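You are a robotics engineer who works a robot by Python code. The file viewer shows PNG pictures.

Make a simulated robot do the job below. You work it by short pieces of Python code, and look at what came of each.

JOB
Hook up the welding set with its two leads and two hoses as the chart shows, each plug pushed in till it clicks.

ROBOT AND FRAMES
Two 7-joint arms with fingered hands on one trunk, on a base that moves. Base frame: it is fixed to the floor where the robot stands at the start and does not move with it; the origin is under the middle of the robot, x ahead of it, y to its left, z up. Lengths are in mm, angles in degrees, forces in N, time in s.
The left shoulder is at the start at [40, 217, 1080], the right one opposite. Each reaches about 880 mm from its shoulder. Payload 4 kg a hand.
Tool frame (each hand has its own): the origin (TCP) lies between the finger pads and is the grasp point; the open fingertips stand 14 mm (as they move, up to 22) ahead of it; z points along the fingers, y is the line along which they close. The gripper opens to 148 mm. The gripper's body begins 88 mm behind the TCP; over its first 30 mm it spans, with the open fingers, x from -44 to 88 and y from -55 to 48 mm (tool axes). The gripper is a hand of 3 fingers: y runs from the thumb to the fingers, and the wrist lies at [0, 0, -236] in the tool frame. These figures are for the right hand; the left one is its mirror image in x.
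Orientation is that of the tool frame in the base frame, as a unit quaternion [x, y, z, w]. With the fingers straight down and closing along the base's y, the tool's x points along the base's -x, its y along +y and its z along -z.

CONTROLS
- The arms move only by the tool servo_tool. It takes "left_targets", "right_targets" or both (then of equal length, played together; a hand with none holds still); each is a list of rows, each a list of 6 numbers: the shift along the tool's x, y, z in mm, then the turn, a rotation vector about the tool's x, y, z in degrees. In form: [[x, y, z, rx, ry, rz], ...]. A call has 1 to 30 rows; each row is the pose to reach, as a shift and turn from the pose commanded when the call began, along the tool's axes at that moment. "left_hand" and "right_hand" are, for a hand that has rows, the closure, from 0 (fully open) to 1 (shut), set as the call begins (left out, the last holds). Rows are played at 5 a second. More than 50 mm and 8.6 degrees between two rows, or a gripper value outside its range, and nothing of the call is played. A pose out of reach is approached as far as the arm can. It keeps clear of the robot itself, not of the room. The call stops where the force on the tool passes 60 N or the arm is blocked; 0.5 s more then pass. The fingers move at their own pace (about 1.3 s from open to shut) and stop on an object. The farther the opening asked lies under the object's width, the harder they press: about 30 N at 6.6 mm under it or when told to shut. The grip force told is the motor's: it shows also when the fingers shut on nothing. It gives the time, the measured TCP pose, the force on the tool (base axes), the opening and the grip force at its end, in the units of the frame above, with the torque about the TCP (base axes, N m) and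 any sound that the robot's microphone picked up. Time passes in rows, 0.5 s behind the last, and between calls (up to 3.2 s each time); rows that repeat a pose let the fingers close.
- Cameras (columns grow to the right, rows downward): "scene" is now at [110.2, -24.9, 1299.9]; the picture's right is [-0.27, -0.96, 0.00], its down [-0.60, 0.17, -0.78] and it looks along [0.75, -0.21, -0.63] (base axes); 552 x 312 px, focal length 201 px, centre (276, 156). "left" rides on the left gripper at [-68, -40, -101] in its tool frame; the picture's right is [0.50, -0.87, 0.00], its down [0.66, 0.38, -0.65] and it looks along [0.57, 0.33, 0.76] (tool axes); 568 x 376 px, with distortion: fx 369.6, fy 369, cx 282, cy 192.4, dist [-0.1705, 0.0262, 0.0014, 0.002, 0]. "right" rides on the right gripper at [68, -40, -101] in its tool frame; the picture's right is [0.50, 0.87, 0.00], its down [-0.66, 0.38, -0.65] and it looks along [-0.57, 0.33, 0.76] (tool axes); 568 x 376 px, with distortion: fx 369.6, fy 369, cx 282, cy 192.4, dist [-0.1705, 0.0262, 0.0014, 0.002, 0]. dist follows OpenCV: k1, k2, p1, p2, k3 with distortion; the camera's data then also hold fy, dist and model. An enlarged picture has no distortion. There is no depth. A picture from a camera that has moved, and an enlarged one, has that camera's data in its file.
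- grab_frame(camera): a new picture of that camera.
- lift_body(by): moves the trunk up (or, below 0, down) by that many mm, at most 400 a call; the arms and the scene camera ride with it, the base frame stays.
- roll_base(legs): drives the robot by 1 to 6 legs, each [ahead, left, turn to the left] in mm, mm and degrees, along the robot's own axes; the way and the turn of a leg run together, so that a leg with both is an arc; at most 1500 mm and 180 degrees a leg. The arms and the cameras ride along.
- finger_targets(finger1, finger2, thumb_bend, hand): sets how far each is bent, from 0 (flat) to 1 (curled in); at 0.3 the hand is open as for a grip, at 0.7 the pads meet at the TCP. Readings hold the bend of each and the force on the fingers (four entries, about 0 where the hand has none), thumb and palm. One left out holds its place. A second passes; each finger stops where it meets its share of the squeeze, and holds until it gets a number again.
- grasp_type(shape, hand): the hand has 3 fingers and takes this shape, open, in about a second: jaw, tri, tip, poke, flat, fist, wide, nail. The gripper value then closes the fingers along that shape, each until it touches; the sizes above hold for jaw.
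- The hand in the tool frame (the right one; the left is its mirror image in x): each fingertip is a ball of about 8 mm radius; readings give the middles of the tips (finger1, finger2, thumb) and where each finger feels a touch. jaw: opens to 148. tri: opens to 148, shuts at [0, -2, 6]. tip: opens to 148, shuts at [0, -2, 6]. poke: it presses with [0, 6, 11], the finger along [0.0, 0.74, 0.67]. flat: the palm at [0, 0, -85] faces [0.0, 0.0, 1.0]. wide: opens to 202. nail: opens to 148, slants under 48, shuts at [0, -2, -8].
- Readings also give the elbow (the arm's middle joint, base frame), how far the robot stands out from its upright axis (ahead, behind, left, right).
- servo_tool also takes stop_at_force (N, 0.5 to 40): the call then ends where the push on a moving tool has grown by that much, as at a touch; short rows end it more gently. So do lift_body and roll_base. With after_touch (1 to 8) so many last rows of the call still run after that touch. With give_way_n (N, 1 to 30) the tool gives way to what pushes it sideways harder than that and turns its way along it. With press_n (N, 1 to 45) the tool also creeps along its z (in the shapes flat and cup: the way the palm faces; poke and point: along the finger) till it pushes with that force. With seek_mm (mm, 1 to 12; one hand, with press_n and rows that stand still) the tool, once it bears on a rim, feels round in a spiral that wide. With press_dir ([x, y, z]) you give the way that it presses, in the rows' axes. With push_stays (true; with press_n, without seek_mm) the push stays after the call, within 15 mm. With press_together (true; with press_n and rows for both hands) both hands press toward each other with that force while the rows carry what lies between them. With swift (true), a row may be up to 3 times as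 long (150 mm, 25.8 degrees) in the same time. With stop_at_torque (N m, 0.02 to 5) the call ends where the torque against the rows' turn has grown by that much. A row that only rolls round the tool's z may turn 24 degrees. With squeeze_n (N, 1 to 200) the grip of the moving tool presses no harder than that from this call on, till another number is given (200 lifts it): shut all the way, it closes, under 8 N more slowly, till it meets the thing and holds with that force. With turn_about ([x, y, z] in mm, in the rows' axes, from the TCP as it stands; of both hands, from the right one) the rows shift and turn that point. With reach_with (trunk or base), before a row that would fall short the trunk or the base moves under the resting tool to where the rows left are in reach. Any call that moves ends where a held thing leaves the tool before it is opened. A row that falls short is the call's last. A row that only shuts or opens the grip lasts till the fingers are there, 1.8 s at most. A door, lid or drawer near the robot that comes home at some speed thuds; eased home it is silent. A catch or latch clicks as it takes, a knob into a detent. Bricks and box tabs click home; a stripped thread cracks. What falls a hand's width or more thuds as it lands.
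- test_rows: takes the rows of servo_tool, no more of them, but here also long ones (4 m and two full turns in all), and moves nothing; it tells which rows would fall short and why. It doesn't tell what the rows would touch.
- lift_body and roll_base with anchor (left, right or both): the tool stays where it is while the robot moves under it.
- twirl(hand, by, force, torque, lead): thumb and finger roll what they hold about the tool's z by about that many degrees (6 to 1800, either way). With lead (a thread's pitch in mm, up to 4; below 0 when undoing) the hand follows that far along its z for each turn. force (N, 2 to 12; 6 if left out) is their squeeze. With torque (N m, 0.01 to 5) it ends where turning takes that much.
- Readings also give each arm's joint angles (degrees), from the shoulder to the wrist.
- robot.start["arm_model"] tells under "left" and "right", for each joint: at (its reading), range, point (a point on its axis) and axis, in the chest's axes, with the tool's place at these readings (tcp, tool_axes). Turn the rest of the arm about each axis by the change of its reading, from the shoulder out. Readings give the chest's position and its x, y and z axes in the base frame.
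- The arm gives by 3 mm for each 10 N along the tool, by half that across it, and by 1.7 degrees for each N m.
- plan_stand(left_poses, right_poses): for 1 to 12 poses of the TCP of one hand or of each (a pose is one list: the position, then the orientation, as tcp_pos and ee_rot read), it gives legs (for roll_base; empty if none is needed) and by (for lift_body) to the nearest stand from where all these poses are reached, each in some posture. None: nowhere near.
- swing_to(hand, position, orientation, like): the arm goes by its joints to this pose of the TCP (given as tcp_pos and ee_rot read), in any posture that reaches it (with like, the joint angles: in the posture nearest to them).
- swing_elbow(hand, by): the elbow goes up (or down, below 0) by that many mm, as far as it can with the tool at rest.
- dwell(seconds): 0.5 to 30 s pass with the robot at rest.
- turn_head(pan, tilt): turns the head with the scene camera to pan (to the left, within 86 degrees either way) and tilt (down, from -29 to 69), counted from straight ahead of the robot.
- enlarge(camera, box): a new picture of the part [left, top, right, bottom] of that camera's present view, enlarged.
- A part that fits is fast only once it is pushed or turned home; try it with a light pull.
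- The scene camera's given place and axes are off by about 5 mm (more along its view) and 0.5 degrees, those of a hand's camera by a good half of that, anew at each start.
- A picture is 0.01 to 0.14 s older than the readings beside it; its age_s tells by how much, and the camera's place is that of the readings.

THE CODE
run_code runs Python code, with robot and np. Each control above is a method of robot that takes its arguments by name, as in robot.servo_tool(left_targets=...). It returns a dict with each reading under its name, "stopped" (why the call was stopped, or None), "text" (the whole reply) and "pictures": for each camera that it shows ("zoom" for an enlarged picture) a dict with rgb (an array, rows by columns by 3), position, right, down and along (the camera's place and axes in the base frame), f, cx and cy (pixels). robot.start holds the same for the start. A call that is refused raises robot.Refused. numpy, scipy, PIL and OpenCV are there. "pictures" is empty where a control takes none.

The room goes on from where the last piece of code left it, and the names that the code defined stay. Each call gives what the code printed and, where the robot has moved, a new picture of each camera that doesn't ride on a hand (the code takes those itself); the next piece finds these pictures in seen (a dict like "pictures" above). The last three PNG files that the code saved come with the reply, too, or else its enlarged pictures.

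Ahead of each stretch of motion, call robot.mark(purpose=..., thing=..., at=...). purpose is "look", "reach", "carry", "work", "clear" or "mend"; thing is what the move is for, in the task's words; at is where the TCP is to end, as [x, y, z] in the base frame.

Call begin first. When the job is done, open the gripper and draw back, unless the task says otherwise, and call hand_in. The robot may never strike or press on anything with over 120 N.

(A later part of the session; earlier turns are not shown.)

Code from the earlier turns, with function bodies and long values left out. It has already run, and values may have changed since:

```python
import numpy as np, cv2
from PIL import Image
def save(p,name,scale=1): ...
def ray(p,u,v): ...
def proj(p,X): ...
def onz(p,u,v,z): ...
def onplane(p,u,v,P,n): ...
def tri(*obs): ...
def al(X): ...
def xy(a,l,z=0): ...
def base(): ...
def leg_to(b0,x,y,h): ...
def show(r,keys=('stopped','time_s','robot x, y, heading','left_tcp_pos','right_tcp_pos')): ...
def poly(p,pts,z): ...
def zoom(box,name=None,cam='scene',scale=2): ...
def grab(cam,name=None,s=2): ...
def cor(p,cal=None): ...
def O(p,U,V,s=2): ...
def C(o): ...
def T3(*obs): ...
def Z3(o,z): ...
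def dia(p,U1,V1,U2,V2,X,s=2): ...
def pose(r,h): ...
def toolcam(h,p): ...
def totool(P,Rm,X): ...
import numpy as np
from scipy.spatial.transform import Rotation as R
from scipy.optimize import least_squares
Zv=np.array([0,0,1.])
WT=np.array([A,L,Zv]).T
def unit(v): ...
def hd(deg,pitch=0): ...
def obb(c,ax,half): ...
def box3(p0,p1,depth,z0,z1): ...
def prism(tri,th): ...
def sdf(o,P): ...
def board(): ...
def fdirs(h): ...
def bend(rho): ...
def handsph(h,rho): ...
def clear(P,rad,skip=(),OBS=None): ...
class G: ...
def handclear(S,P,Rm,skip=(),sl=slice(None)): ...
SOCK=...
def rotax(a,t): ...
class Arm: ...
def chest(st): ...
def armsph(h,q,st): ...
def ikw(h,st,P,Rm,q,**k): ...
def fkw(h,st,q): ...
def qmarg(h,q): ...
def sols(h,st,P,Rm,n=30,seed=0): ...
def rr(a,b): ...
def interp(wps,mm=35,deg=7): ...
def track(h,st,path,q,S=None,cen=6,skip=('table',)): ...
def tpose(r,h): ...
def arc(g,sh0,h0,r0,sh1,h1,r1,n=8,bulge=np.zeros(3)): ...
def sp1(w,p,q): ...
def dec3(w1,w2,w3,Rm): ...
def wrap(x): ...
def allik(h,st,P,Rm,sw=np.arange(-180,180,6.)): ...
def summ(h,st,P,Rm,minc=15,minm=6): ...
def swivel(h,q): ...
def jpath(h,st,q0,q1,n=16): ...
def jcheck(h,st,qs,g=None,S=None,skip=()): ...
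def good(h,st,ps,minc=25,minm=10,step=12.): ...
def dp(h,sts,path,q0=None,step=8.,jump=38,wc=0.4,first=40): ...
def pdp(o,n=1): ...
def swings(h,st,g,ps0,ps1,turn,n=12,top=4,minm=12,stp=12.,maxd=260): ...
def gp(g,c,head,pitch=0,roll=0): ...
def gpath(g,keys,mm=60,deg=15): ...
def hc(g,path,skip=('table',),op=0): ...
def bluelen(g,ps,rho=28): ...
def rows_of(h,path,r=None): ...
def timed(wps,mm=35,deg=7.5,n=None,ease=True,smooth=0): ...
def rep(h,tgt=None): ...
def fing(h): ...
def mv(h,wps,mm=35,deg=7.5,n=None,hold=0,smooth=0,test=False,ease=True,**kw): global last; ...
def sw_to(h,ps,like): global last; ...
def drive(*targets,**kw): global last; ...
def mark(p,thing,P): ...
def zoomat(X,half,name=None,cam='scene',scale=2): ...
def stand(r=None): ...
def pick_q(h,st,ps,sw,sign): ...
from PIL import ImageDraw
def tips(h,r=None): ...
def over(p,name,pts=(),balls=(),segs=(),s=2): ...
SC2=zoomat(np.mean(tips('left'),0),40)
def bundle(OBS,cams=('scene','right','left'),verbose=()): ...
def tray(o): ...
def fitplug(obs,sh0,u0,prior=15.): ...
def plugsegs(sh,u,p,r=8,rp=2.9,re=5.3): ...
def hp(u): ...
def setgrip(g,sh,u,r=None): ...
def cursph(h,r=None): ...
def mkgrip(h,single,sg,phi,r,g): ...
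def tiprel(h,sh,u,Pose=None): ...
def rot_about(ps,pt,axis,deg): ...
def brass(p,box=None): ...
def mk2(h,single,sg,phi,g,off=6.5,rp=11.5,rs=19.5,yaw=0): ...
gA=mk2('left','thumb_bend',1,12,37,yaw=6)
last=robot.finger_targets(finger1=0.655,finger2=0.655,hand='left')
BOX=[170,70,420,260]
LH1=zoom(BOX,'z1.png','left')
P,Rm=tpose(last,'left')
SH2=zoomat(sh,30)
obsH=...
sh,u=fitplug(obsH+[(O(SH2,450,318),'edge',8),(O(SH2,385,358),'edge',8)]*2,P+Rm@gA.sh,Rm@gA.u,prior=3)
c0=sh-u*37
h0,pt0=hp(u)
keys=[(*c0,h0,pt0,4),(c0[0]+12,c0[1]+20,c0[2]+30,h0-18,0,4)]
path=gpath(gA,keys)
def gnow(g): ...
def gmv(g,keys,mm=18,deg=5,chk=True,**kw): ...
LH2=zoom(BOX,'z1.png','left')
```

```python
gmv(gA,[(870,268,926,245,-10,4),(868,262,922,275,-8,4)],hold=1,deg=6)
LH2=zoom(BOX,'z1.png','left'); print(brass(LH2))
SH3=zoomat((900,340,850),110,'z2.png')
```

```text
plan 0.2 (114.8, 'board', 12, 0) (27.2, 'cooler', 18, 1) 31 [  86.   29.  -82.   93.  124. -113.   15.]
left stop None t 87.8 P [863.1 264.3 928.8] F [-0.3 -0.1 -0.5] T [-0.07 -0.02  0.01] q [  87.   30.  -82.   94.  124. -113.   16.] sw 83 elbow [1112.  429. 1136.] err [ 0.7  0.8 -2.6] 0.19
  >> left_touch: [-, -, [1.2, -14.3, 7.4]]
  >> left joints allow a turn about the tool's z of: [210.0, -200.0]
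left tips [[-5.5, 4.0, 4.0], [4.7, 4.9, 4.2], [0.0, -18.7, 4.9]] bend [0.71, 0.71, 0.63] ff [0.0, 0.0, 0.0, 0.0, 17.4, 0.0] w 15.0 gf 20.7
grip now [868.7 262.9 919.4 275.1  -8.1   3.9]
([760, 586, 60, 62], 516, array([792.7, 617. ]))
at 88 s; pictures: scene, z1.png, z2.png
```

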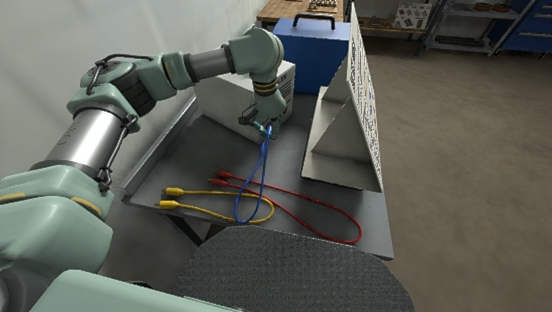

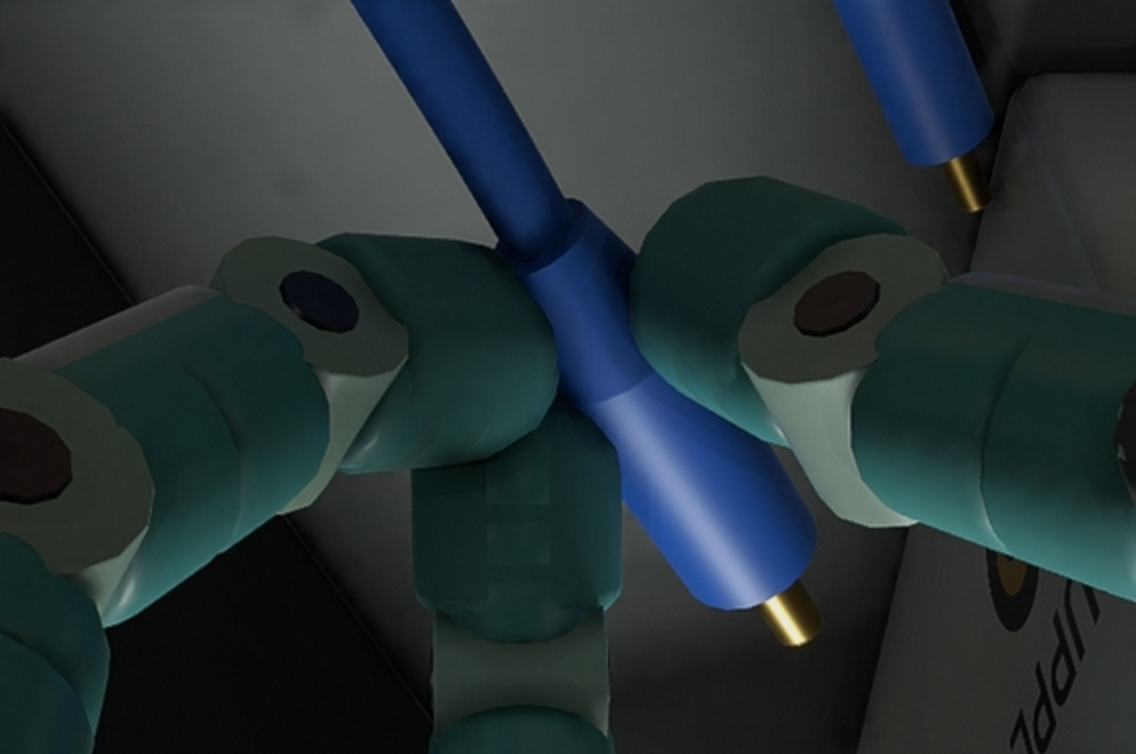

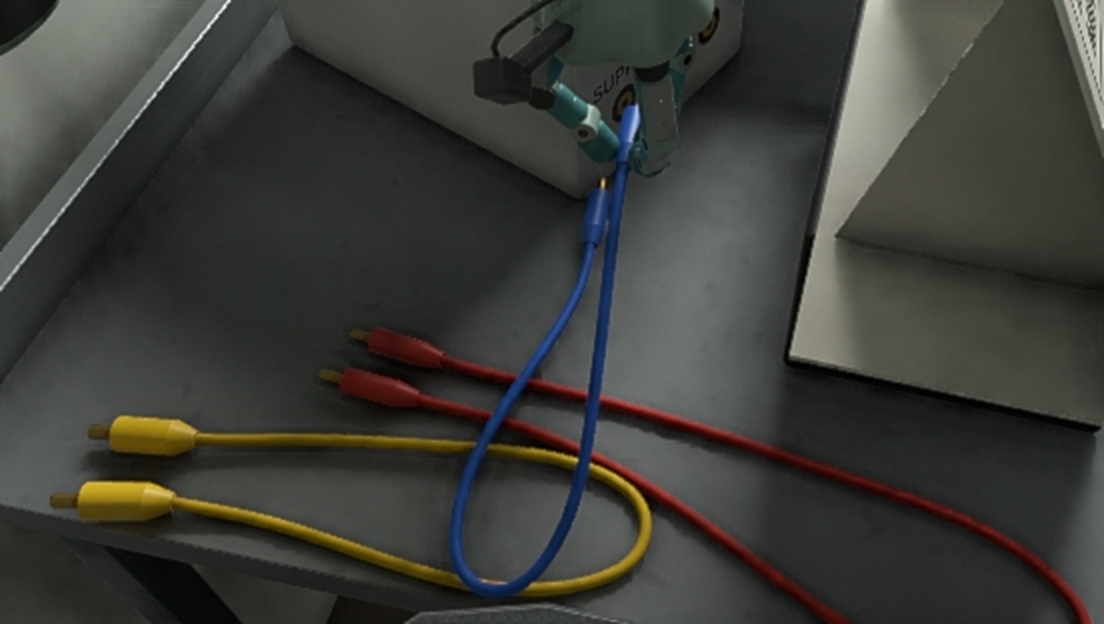

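```python
P,Rm=tpose(last,'left')
SH4=zoomat(P+Rm@gA.sh,26); over(SH4,'z2.png',segs=plugsegs(P+Rm@gA.sh,Rm@gA.u,SH4,re=5))
LH4=zoom([260,110,420,250],None,'left'); over(LH4,'z1.png')
```

```text
at 88 s; pictures: z2.png, z1.png
```

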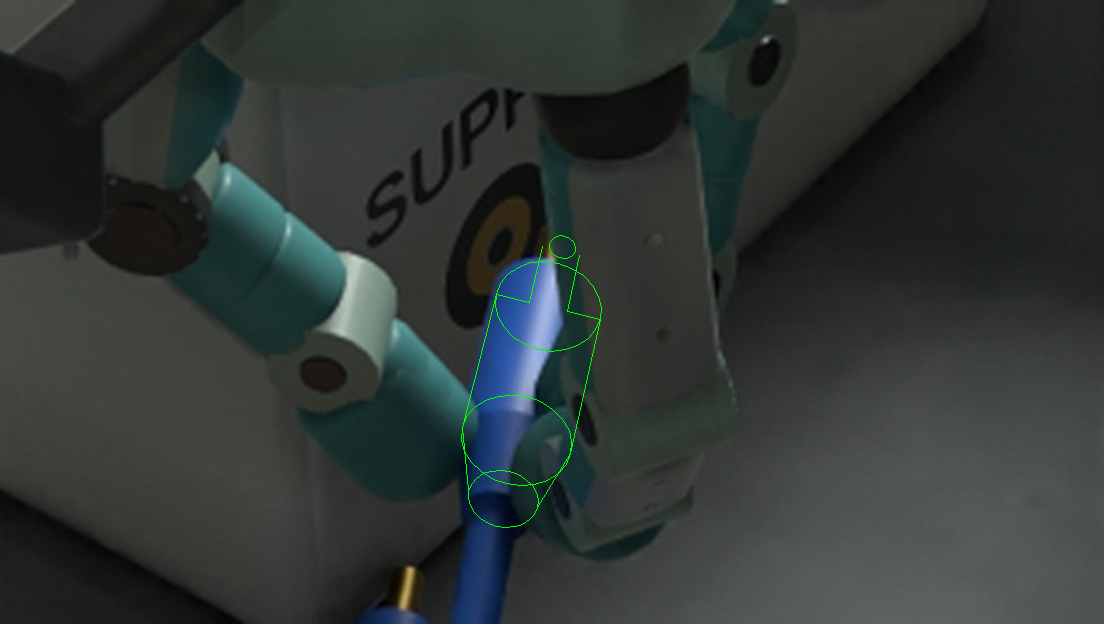

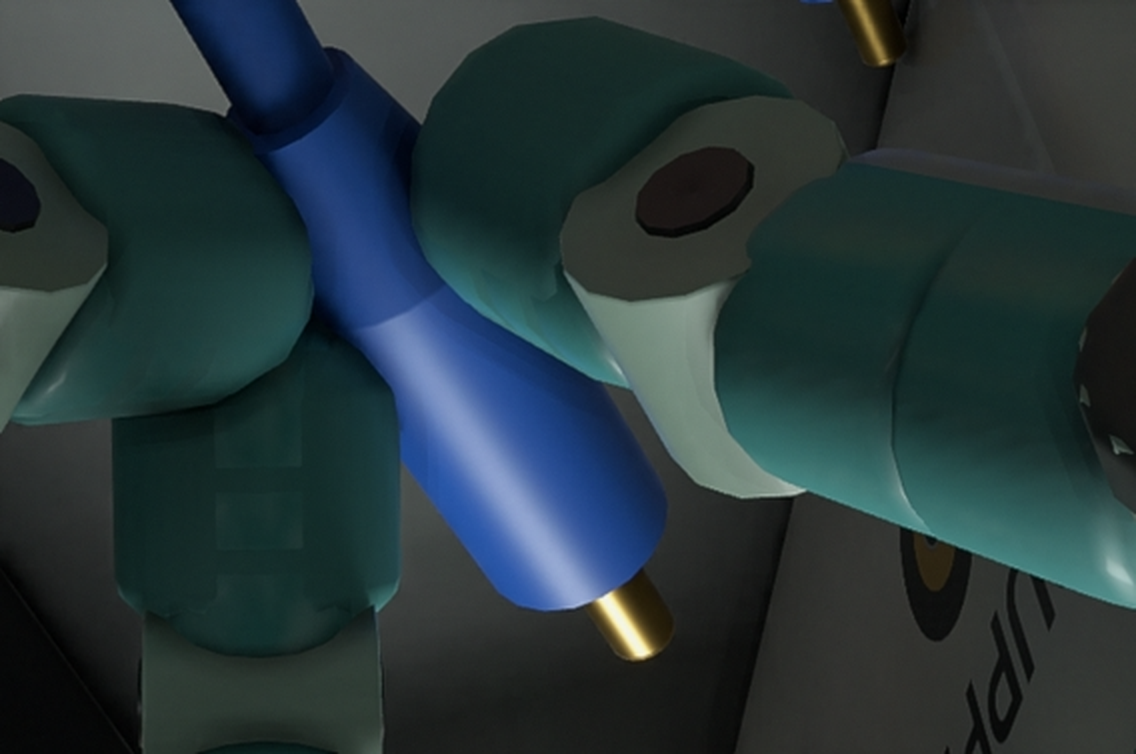

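```python
lib6=r'''
from scipy.ndimage import map_coordinates, gaussian_filter
HOSE=dict(r=8.05,rp=2.9,re=5.0,pin=16.0,cyl=34.,end=48.)
LEAD=dict(r=10.9,rp=4.3,re=5.5,pin=18.0,cyl=34.,end=48.)
def camT(p):
    q=cor(p); return WT.T@q['position'],np.array([WT.T@q[k] for k in ('right','down','along')]),q['f'],q.get('fy',q['f']),q['cx'],q['cy']
def pj(cm,X):
    d=(np.atleast_2d(X)-cm[0])@cm[1].T; return np.c_[cm[4]+cm[2]*d[:,0]/d[:,2],cm[5]+cm[3]*d[:,1]/d[:,2]]
def silh(cm,sh,u,M):
    w=cm[0]-sh; wa=w@u; b=unit(w-u*wa); n=np.cross(u,b); D=w@b; out=[]
    def ring(s,r,t): return sh+u*s+r*(np.outer(np.cos(t),b)+np.outer(np.sin(t),n))
    T=np.linspace(0,2*np.pi,40,endpoint=False)
    parts={'pin':np.vstack([ring(0,M['rp'],T),ring(M['pin']-1,M['rp'],T),ring(M['pin'],M['rp']-1,T)]),'body':np.vstack([ring(0,M['r'],T),ring(-M['cyl'],M['r'],T),ring(-M['end'],M['re'],T)])}
    hull={k:cv2.convexHull(pj(cm,v).astype(np.float32)) for k,v in parts.items()}
    def side(s0,s1,r0,r1,k,part):
        for f in np.linspace(0,1,k):
            s=s0+(s1-s0)*f; r=r0+(r1-r0)*f; m=(r1-r0)/(s1-s0); c=np.clip((r+m*(wa-s))/D,-1,1); t=np.arccos(c)
            for sg in (1,-1): out.append((s,r,sg*t,'s',m,part))
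    side(-M['cyl']+1,-1,M['r'],M['r'],12,'body'); side(-M['end']+1,-M['cyl']-1,M['re']+(M['r']-M['re'])/14,M['r']-(M['r']-M['re'])/14,5,'body'); side(2,M['pin']-2,M['rp'],M['rp'],8,'pin')
    for t in np.linspace(0,2*np.pi,30,endpoint=False):
        out.append((0,M['r'],t,'r',0,'body')); out.append((-M['end'],M['re'],t,'r',0,'body')); out.append((M['pin']-.35,M['rp']-.35,t,'r',0,'pin'))
    res=[]
    for s,r,t,kind,m,part in out:
        rad=b*np.cos(t)+n*np.sin(t); X=sh+u*s+r*rad; tg=(u+m*rad) if kind=='s' else np.cross(u,rad); p0,p1=pj(cm,[X,X+tg*.1]); d=p1-p0
        if np.linalg.norm(d)<1e-3: continue
        nn=unit([d[1],-d[0]]); sc=cm[2]/np.linalg.norm(X-cm[0]); dist=lambda k,q: cv2.pointPolygonTest(hull[k],(float(q[0]),float(q[1])),True)
        if dist(part,p0)>0.25*sc: continue
        if part=='pin' and dist('body',p0)>-0.7*sc: continue
        if dist(part,p0+nn*2)>dist(part,p0-nn*2): nn=-nn
        res.append((s,r*np.cos(t),r*np.sin(t),*p0,*nn,sc,part=='pin'))
    return np.array(res),b,n
def teal(c): return (c[...,1]>c[...,0]*1.18+4)&(c[...,1]>c[...,2]*0.88)
def plugcol(c,col):
    r,g,b=c[...,0],c[...,1],c[...,2]
    if col=='blue': return (b>1.3*g+2)&(b>1.3*r)
    if col=='red': return (r>1.45*g+3)&(r>1.45*b)
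    if col in('yellow','pin'): return (r>1.2*b+4)&(g>1.1*b+2)
    return ~teal(c)&(np.abs(r-b)<0.3*g+6)&(g<=np.maximum(r,b)+3)
def autofit(pics,sh0,u0,col,M=HOSE,prior=4.,ua=0.12,rng=(4,2.5,1.5,1.0,0.8),names=None,extra=None):
    sh,u=np.array(sh0,float),unit(u0); cms=[camT(p) for p in pics]; ims=[gaussian_filter(p['rgb'].astype(float),(.8,.8,0)) for p in pics]
    for rg in rng:
        obs=[]
        for cm,im in zip(cms,ims):
            S,b,n=silh(cm,sh,u,M); keep=[]
            for x in S:
                k=max(3,rg*x[7]); t=np.arange(-k-3,k+3.01,.5); xy_=x[3:5]+np.outer(t,x[5:7])
                if xy_.min()<1 or xy_[:,0].max()>im.shape[1]-2 or xy_[:,1].max()>im.shape[0]-2: continue
                c=np.stack([map_coordinates(im[...,j],[xy_[:,1],xy_[:,0]],order=1) for j in range(3)],1); lc=np.log(c+12)
                gr=np.linalg.norm(lc[8:-4]-lc[4:-8],axis=1); ti=t[6:-6]; cin,cout=c[:-12],c[12:]
                ok=plugcol(cin,'pin' if x[8] else col)&~teal(cout)
                if col!='black': ok&=~plugcol(cout,'pin' if x[8] else col)
                sc=gr*ok*np.exp(-.5*(ti/k/1.2)**2)
                if sc.max()<0.06: continue
                keep.append((*x[:3],*(x[3:5]+x[5:7]*ti[sc.argmax()]),*x[5:8]))
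            obs.append((np.array(keep).reshape(-1,8),b,n))
        e1=unit(np.cross(u,[.1,.2,1]));e2=np.cross(u,e1); c0=sh-u*20
        def un(v):
            Q=R.from_rotvec(e1*v[3]+e2*v[4]).as_matrix(); return c0+v[:3]+Q@u*20,Q
        def res(v):
            s_,Q=un(v); o=[]
            for cm,(K,b,n) in zip(cms,obs):
                if len(K): X=s_+K[:,:3]@np.array([Q@u,Q@b,Q@n]); o.append(((pj(cm,X)-K[:,3:5])*K[:,5:7]).sum(1)/K[:,7]/0.3)
            if extra: o.append(extra(s_,Q@u))
            return np.concatenate(o+[(s_-Q@u*25-(sh0-unit(u0)*25))/prior,(Q@u-unit(u0))/ua])
        s=least_squares(res,np.zeros(5),loss='cauchy',f_scale=max(1,rg),x_scale=[1,1,1,.03,.03]); sh,Q=un(s.x); u=Q@u
    print('autofit n',[len(o[0]) for o in obs],'med res %.2f'%(np.median(np.abs(s.fun[:-6]))*.3),'sh',sh.round(1),hp(u),'moved',(sh-sh0).round(1))
    for p,cm,(K,_,_),nm in zip(pics,cms,obs,names or []):
        over(p,nm,segs=plugsegs(sh,u,p,M['r'],M['rp'],M['re'],M['pin'])); im=Image.open(nm); d=ImageDraw.Draw(im)
        for x in K: a,b_=(x[3:5]+.5)*2-.5; d.ellipse([a-2,b_-2,a+2,b_+2],fill=(255,0,255))
        im.save(nm)
    return sh,u
def plugsegs(sh,u,p,r=8,rp=2.9,re=5.0,pin=16):
    w=unit(sh-WT.T@cor(p)['position']); n=unit(np.cross(u,w)); b=np.cross(u,n); t=np.linspace(0,2*np.pi,25)[:,None]; S=[]
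    for s_,r_ in ((pin,rp-1),(0,r),(-34,r),(-48,re)): S.append(list(sh+u*s_+r_*(n*np.cos(t)+b*np.sin(t))))
    for sg in (1,-1): S.append([sh+u*(pin-1)+sg*n*rp,sh+sg*n*rp,sh+sg*n*r,sh-u*34+sg*n*r,sh-u*48+sg*n*re])
    return S
def gplug(g): P,Rm=tpose(last,g.h); return P+Rm@g.sh,Rm@g.u
'''
open('lib6.py','w').write(lib6); exec(lib6)
sh,u=autofit([LH4,SH4],*gplug(gA),'blue',names=['z1.png','z2.png'])
print(Rm.T@(sh-P),Rm.T@u,gA.sh,gA.u); print(tiprel('left',sh,u))
```

```text
autofit n [54, 31] med res 0.14 sh [870.9 229.5 920.6] (273.5, -1.1) moved [-1.1  3.2  6.4]
[35.136 -5.314  8.637] [0.999 0.024 0.044] [38.236 -6.529 15.054] [ 0.987 -0.012  0.163]
[[-40.6 -10.1   3.5]
 [-30.3 -10.7   3.8]
 [-35.6  12.7   1.3]]
at 88 s; pictures: z1.png, z2.png
```

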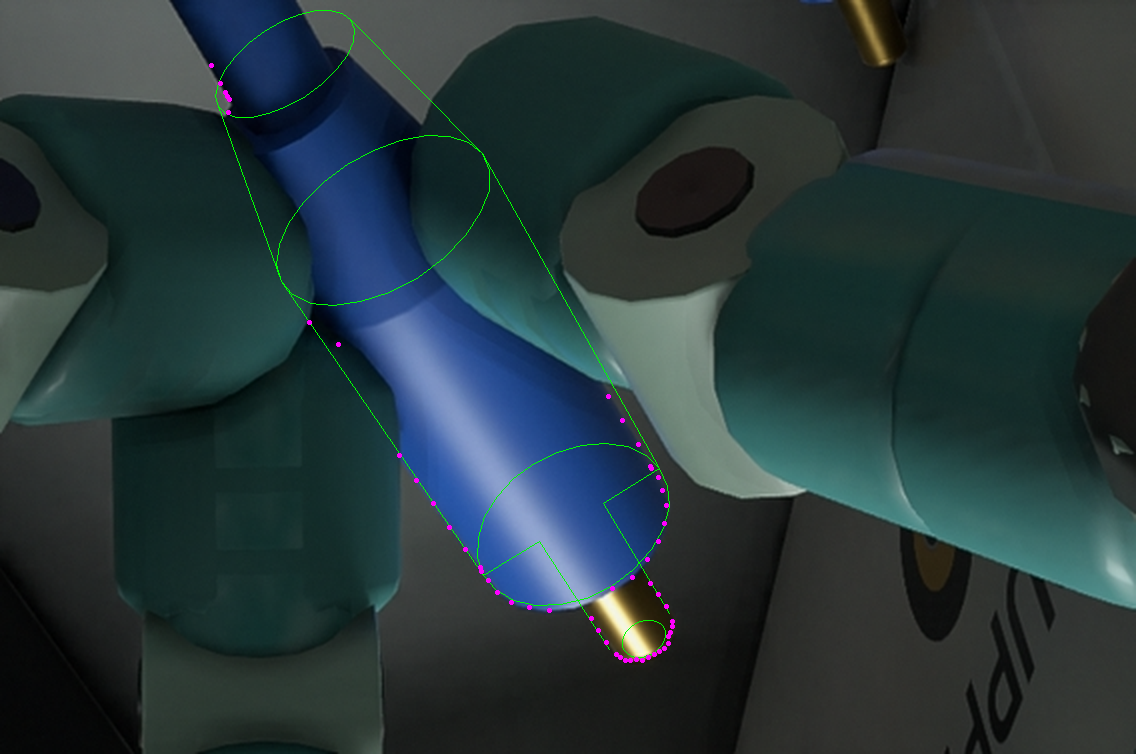

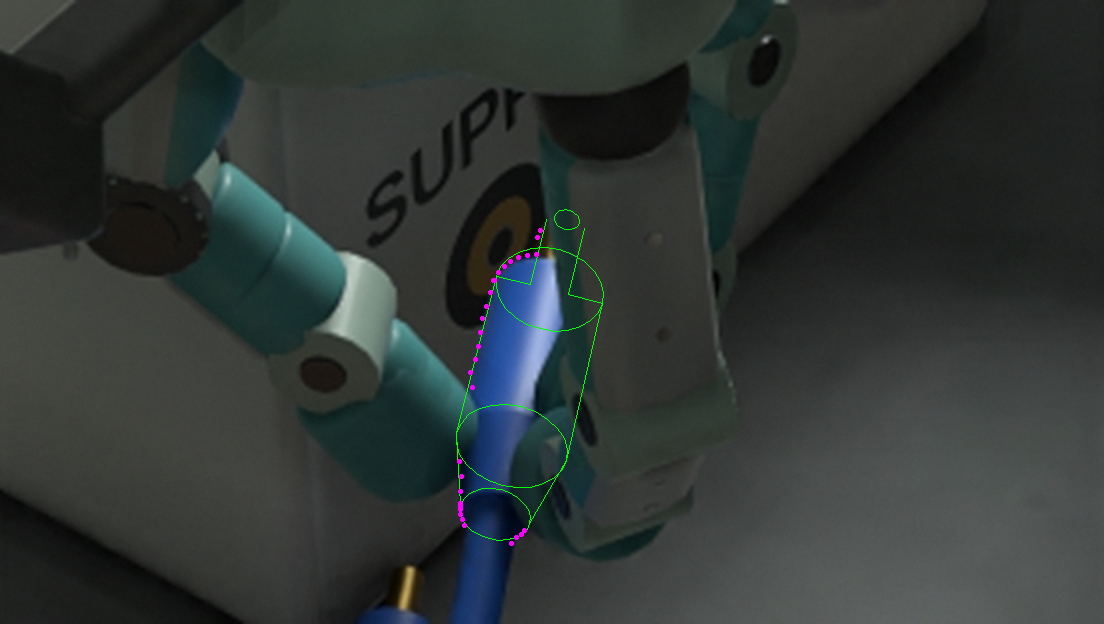

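```python
lib6=lib6.replace("out.append((0,M['r'],t,'r',0,'body')); out.append((-M['end'],M['re'],t,'r',0,'body'));","out.append((0,M['r'],t,'r',0,'body'));")
lib6=lib6.replace("    res=[]\n    for s,r,t,kind,m,part in out:","    for t in np.linspace(-1.0,1.0,11): out.append((-M['cyl'],M['r'],t,'i',0,'body'))\n    for t in np.linspace(-1.3,1.3,13): out.append((-M['end'],M['re'],t,'i',0,'body'))\n    res=[]\n    for s,r,t,kind,m,part in out:")
lib6=lib6.replace("        if dist(part,p0)>0.25*sc: continue","        if kind=='i':\n            res.append((s,r*np.cos(t),r*np.sin(t),*p0,*nn,sc,2)); continue\n        if dist(part,p0)>0.25*sc: continue")
lib6=lib6.replace("                sc=gr*ok*np.exp(-.5*(ti/k/1.2)**2)\n                if sc.max()<0.06: continue","                if x[8]==2: ok=plugcol(cin,col)&plugcol(cout,col)\n                sc=gr*ok*np.exp(-.5*(ti/k/1.2)**2)\n                if sc.max()<0.06: continue")
open('lib6.py','w').write(lib6); exec(lib6)
sh,u=autofit([LH4,SH4],*gplug(gA),'blue',names=['z1.png','z2.png'])
print(Rm.T@(sh-P),Rm.T@u,gA.sh,gA.u); print(tiprel('left',sh,u))
```

```text
autofit n [60, 35] med res 0.19 sh [870.9 229.6 920.5] (273.6, -0.6) moved [-1.1  3.2  6.3]
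[35.083 -5.293  8.728] [0.999 0.023 0.034] [38.236 -6.529 15.054] [ 0.987 -0.012  0.163]
[[-40.5 -10.    4. ]
 [-30.3 -10.6   4.2]
 [-35.5  12.7   1.8]]
at 88 s; pictures: z1.png, z2.png
```

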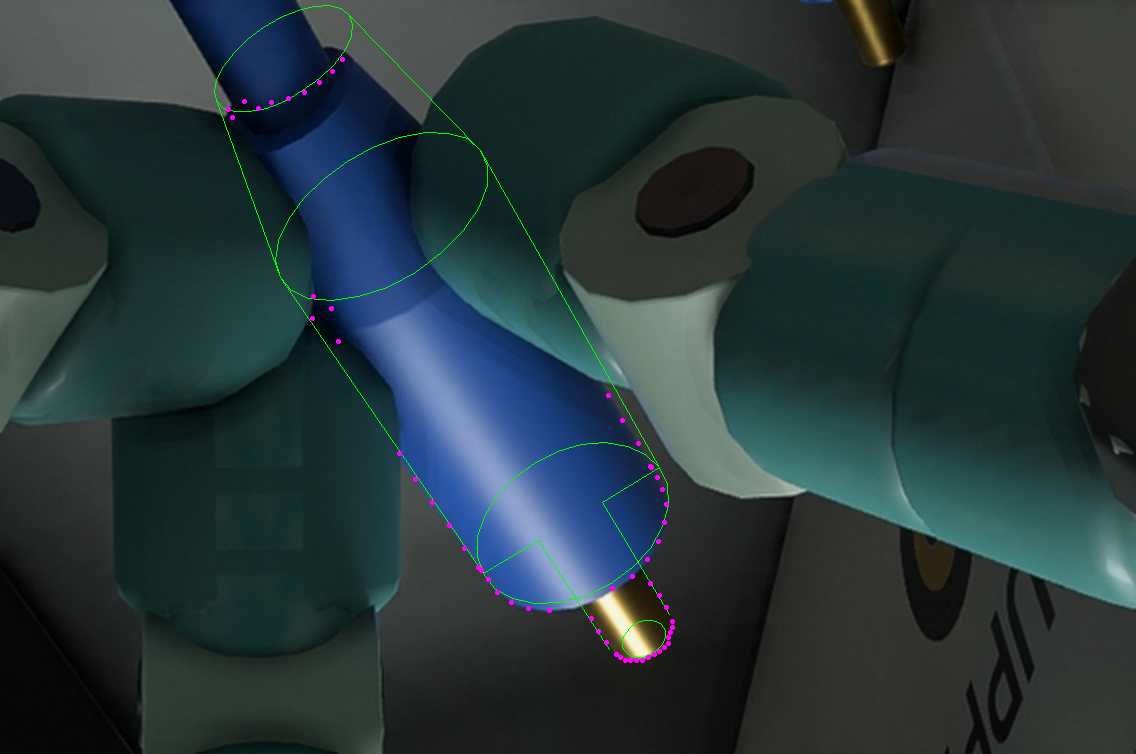

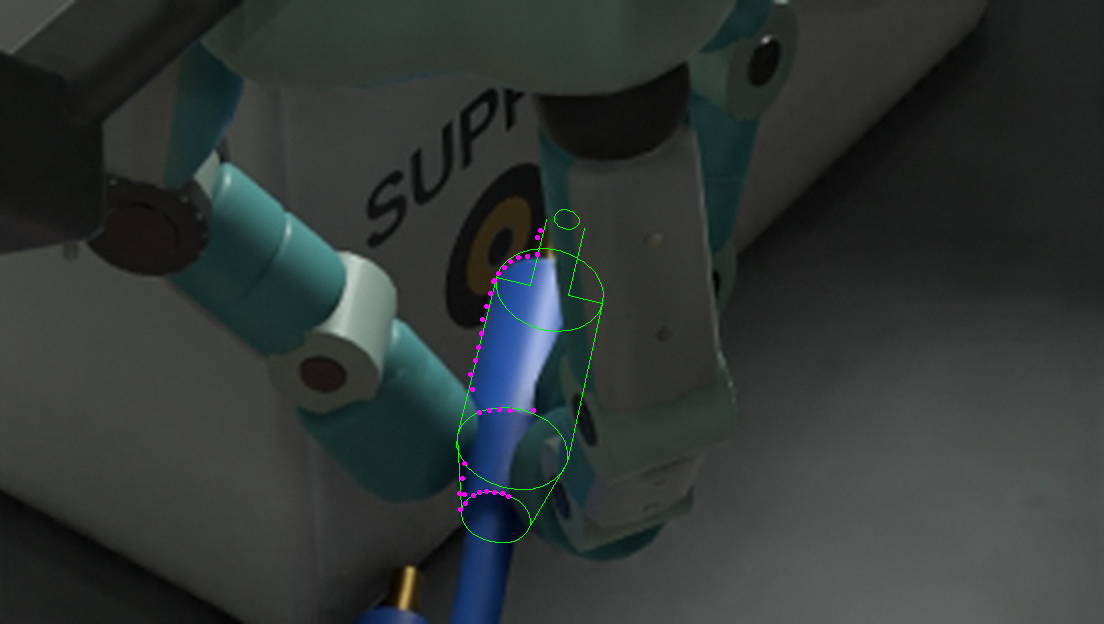

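```python
def mfit(spec,sh0,u0,M=HOSE,names=None,prior=4):
    obs=[]
    for p,dd in spec:
        for k,pts in dd.items():
            for uv in pts:
                o=O(p,*uv); obs.append({'rear':(o,'rim',-M['end'],M['re']),'ring':(o,'rim',-M['cyl'],M['r']),'sh':(o,'rim',0,M['r']),'side':(o,'edge',M['r']),'pin':(o,'edge',M['rp']),'tip':(o,'pt',M['pin']-.5),'tiprim':(o,'rim',M['pin']-.35,M['rp']-.35),'end':(o,'pt',-M['end']),'shc':(o,'pt',0)}[k])
    sh,u=fitplug(obs,np.array(sh0,float),u0,prior=prior); print('sh',sh.round(1),hp(u),'moved',(sh-sh0).round(1))
    for (p,_),nm in zip(spec,names or []): over(p,nm,segs=plugsegs(sh,u,p,M['r'],M['rp'],M['re'],M['pin']))
    return sh,u
sh,u=mfit([(LH4,dict(rear=[(335,48),(347,85),(310,130),(265,152),(229,115)],ring=[(440,288),(400,315),(358,330)],sh=[(666,510),(635,575),(545,610)],side=[(620,415),(440,513)],pin=[(600,632),(662,602)],tiprim=[(660,653)])),
 (SH4,dict(rear=[(490,492)],ring=[(505,410)],side=[(480,350)],sh=[(530,257)]))],*gplug(gA),names=['z1.png','z2.png'])
print(Rm.T@(sh-P),Rm.T@u,gA.sh,gA.u); print(tiprel('left',sh,u))
```

```text
fit res [0.0, 0.2, 0.0, 0.0, 0.2, 0.1, 0.1, 0.2, 0.1, 0.1, 0.0, 0.1, 0.0, 0.1, 0.1, 0.0, 0.4, 1.0, 1.8, 0.6] sd [0.19 0.53 0.5  0.01 0.01]
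sh [869.9 225.4 917.3] (274.5, -1.8) moved [-2.  -0.9  3.1]
[39.064 -4.209 12.097] [0.999 0.006 0.054] [38.236 -6.529 15.054] [ 0.987 -0.012  0.163]
[[-44.9  -8.1   6.3]
 [-34.7  -8.9   6.7]
 [-39.5  14.6   4.1]]
at 88 s; pictures: z1.png, z2.png
```

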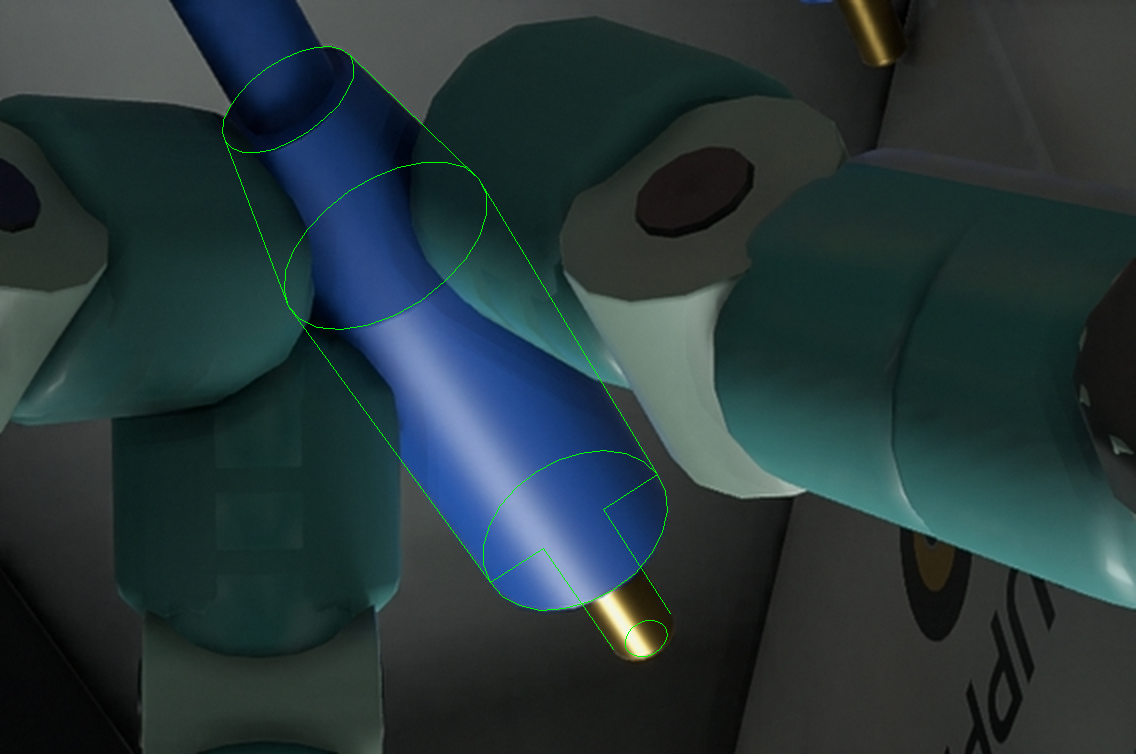

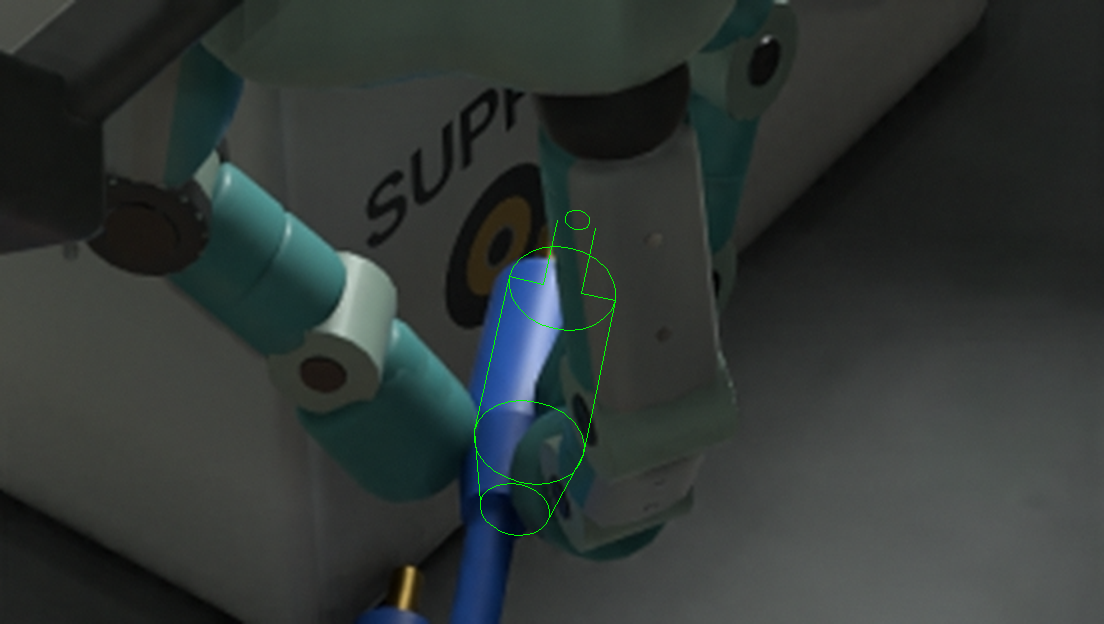

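```python
setgrip(gA,sh,u); gA.g=39
X,d=SOCK['SUPPLY']; print(gnow(gA).round(1), [handclear(cursph('left'),*gA.pose(X-d*b,d,6)) for b in (0,5,20,30)])
gmv(gA,[(858,232,895,295,-2,5),(845,200,874,314,0,6)],hold=1,deg=5,mm=15)
LH2=zoom(BOX,'z1.png','left'); print(brass(LH2))
SH3=zoomat((850,310,850),100,'z2.png')
LH0=grab('left','l.png')
```

```text
[866.9 264.3 918.5 274.5  -1.8   3.9] [(-3.0, 'cooler', 23), (2.0, 'cooler', 23), (17.0, 'cooler', 23), (27.0, 'cooler', 23)]
plan 0.1 (66.9, 'cooler', 11, 6) (23.2, 'cooler', 22, 3) 40 [  84.   22.  -86.   78.  112. -103.   43.]
left stop None t 90.3 P [842.2 196.8 884.2] F [-0.3  0.3 -0.4] T [-0.01 -0.01 -0.06] q [  84.   22.  -85.   79.  112. -104.   44.] sw 85 elbow [1066.  412. 1117.] err [ 0.  -1.3 -0.2] 0.31
  >> left_touch: [-, -, [1.1, -13.8, 6.7]]
  >> left joints allow a turn about the tool's z of: [220.0, -160.0]
left tips [[-6.4, 3.2, 4.2], [4.5, 4.9, 4.4], [0.0, -18.7, 4.9]] bend [0.71, 0.71, 0.63] ff [0.0, 0.1, 0.1, 0.1, 17.9, 0.0] w 14.9 gf 21.2
grip now [845.  198.6 873.8 313.9   0.1   6.3]
([830, 542, 106, 126], 1879, array([882.3, 604.6]))
at 90 s; pictures: scene, z1.png, z2.png, l.png
```

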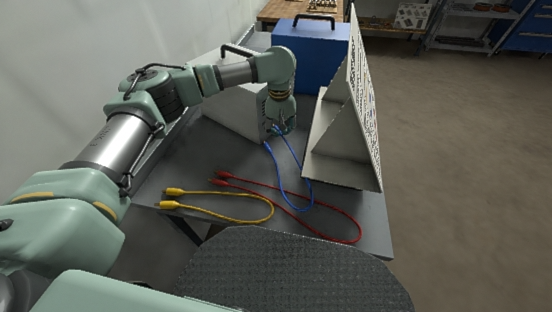

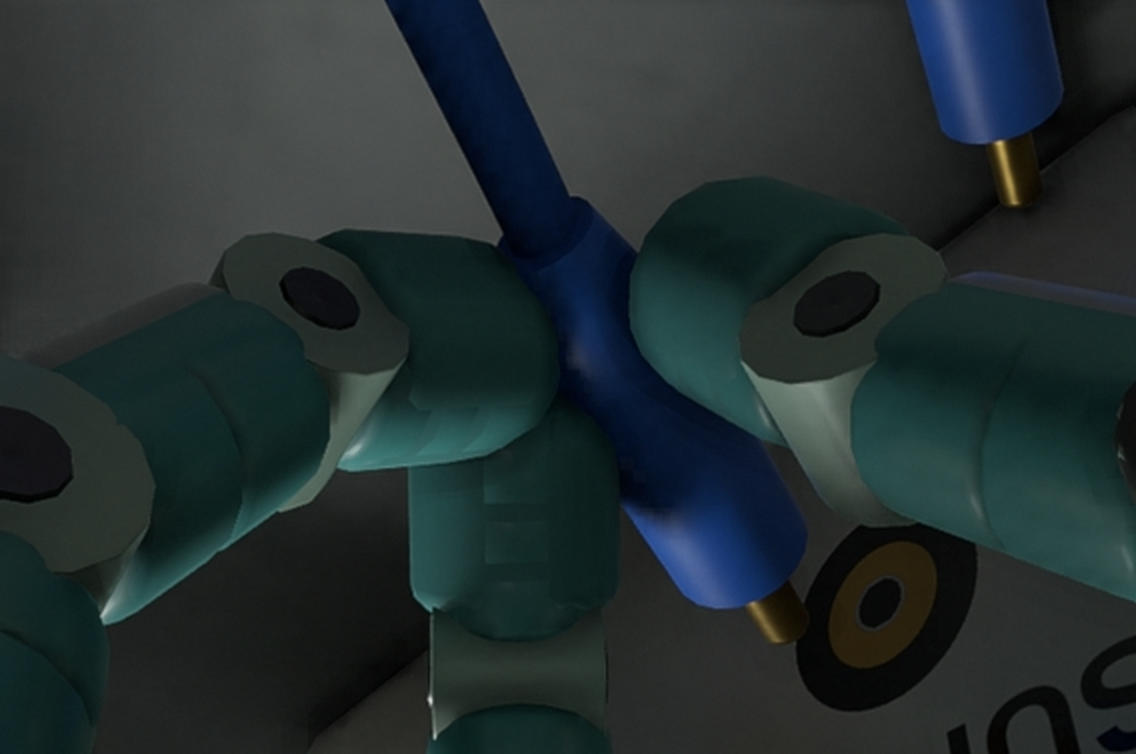

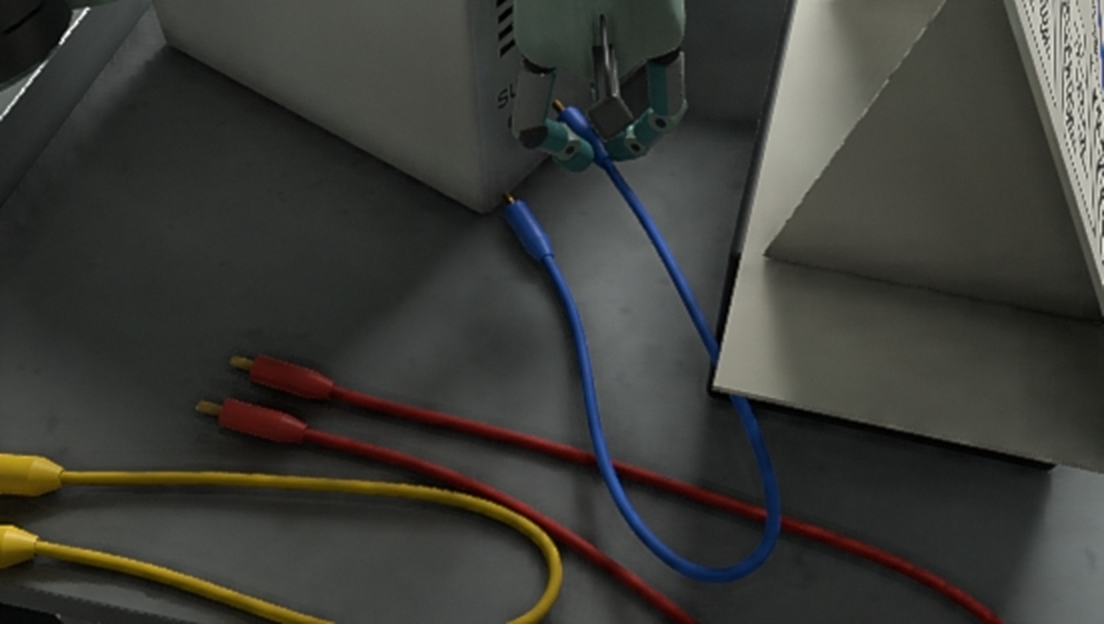

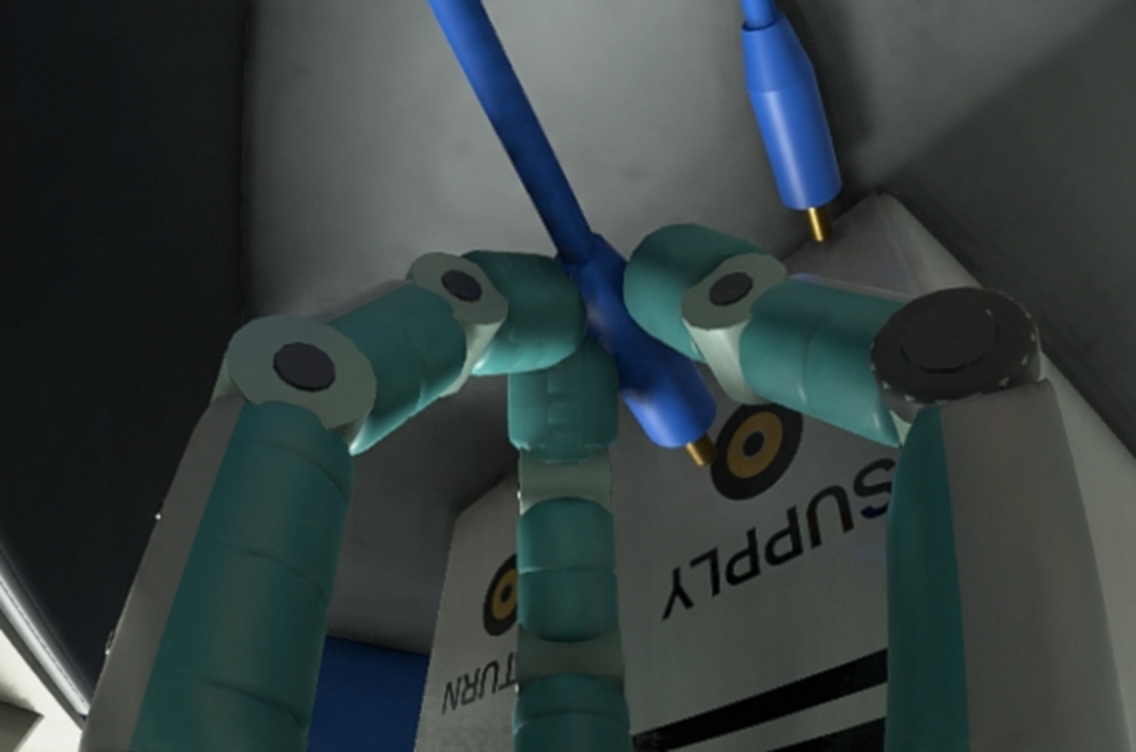

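```python
def sockfit(p,uv,X,d,rad=None,name=None):
    "ellipse of the brass ring round display point uv -> centre on the face plane, ring radius, and centre from the known radius"
    a=gaussian_filter(p['rgb'].astype(float),(.7,.7,0)); m=((a[...,0]>1.35*a[...,2]+4)&(a[...,1]>1.15*a[...,2]+2)).astype(np.uint8)
    cs,_=cv2.findContours(m,cv2.RETR_EXTERNAL,cv2.CHAIN_APPROX_NONE); q=(uv[0]/2,uv[1]/2); c=max(cs,key=lambda c:cv2.pointPolygonTest(c,q,True)+1e-4*len(c))[:,0].astype(float)
    cm=camT(p); D=np.c_[(c[:,0]-cm[4])/cm[2],(c[:,1]-cm[5])/cm[3],np.ones(len(c))]@cm[1]; Pp=cm[0]+D*(((X-cm[0])@d)/(D@d))[:,None]; e1=unit(np.cross(Zv,d)); e2=np.cross(d,e1); Q=np.c_[(Pp-X)@e1,(Pp-X)@e2]
    s=least_squares(lambda v:np.linalg.norm(Q-v[:2],axis=1)-v[2],[*Q.mean(0),8],loss='cauchy',f_scale=.15); Cn=X+e1*s.x[0]+e2*s.x[1]
    print('socket on plane: left %.1f up %.1f r %.2f (mad %.2f)'%(*s.x,np.median(np.abs(s.fun))),Cn.round(1))
    if rad: C2=cm[0]+(Cn-cm[0])*rad/s.x[2]; print('   by size',C2.round(1))
    return Cn
sockfit(LH2,(880,604),X,d); sockfit(SC2,(783,221),X,d)
sh,u=mfit([(LH2,dict(rear=[(575,197),(586,225),(555,258),(527,273),(500,245)],sh=[(806,540),(783,585),(715,608)],side=[(785,478),(640,530),(670,578)],pin=[(755,620),(800,600)],tiprim=[(790,641)]))],*gplug(gA),names=['z1.png'],prior=.7)
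P,Rm=tpose(last,'left'); print(Rm.T@(sh-P),Rm.T@u,gA.sh,gA.u)
```

```text
socket on plane: left -3.3 up 1.5 r 9.28 (mad 0.07) [897.3 151.7 860.8]
socket on plane: left -1.2 up -1.4 r 9.33 (mad 0.24) [898.1 153.6 857.9]
fit res [0.0, 0.2, 0.2, 0.1, 0.3, 0.2, 0.2, 0.1, 0.2, 0.0, 0.3, 0.1, 0.1, 0.3] sd [0.26 0.47 0.43 0.01 0.01]
sh [870.3 170.  873.8] (312.7, -0.0) moved [-1.8 -0.6 -0. ]
[38.249 -2.556 12.265] [0.998 0.027 0.059] [39.064 -4.209 12.097] [0.999 0.006 0.054]
at 90 s; pictures: z1.png
```

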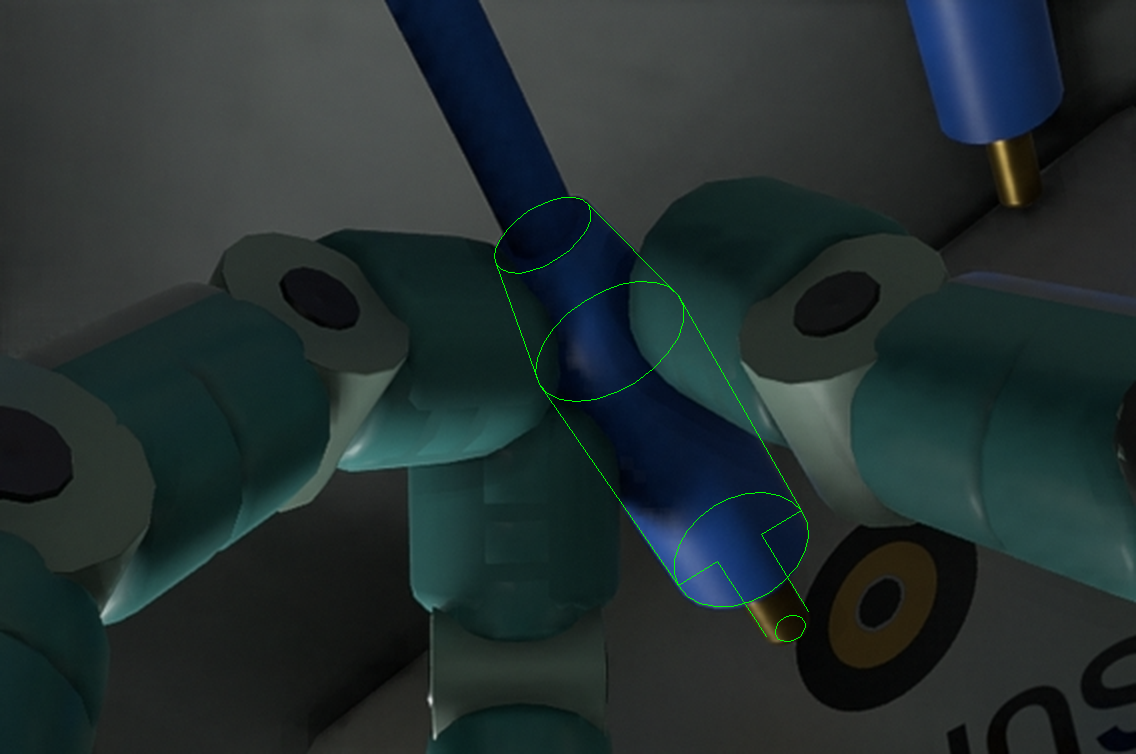

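```python
setgrip(gA,sh,u); gA.g=38.5
Xs=np.array([897.6,152.5,860.3]); c=Xs-d*(26+38.5)
gmv(gA,[(*c,336.3+2,0,6)],hold=2,deg=4,mm=10)
LI1=zoom([230,100,440,260],'z1.png','left')
SI1=zoomat(Xs-d*20,30,'z2.png')
SH3=zoomat((850,310,850),100,'z3.png')
```

```text
plan 0.3 (58.0, 'cooler', 11, 4) (22.1, 'cooler', 23, 4) 40 [  84.   17.  -89.   69.  111. -101.   64.]
left stop stopped in row 10 (left hand): the held thing left the tool; the commanded pose is now the measured one t 92.5 P [838.7 176.8 873. ] F [ 1.2  0.4 -0.3] T [ 0.03 -0.01 -0.02] q [  85.   17.  -89.   70.  112. -102.   65.] sw 88 elbow [1039.  406. 1127.] err [1.4 0.6 2.4] 0.76
  >> left_mean force: [-0.31, 0.52, 0.26]
  >> right_mean force: [-0.07, 0.12, 0.0]
  >> left joints allow a turn about the tool's z of: [240.0, -130.0]
  >> stopped in row 10 (left hand): the held thing left the tool; the commanded pose is now the measured one
left tips [[-7.8, 1.7, 7.0], [6.5, 3.5, 6.9], [-0.2, -14.0, 5.5]] bend [0.7, 0.7, 0.66] ff [0.0, 0.0, 0.0, 0.0, 0.0, 0.1] w 3.9 gf 0.1
grip now [839.9 179.1 862.7 337.8  -0.1   5.5]
at 92 s; pictures: scene, z1.png, z2.png, z3.png
```

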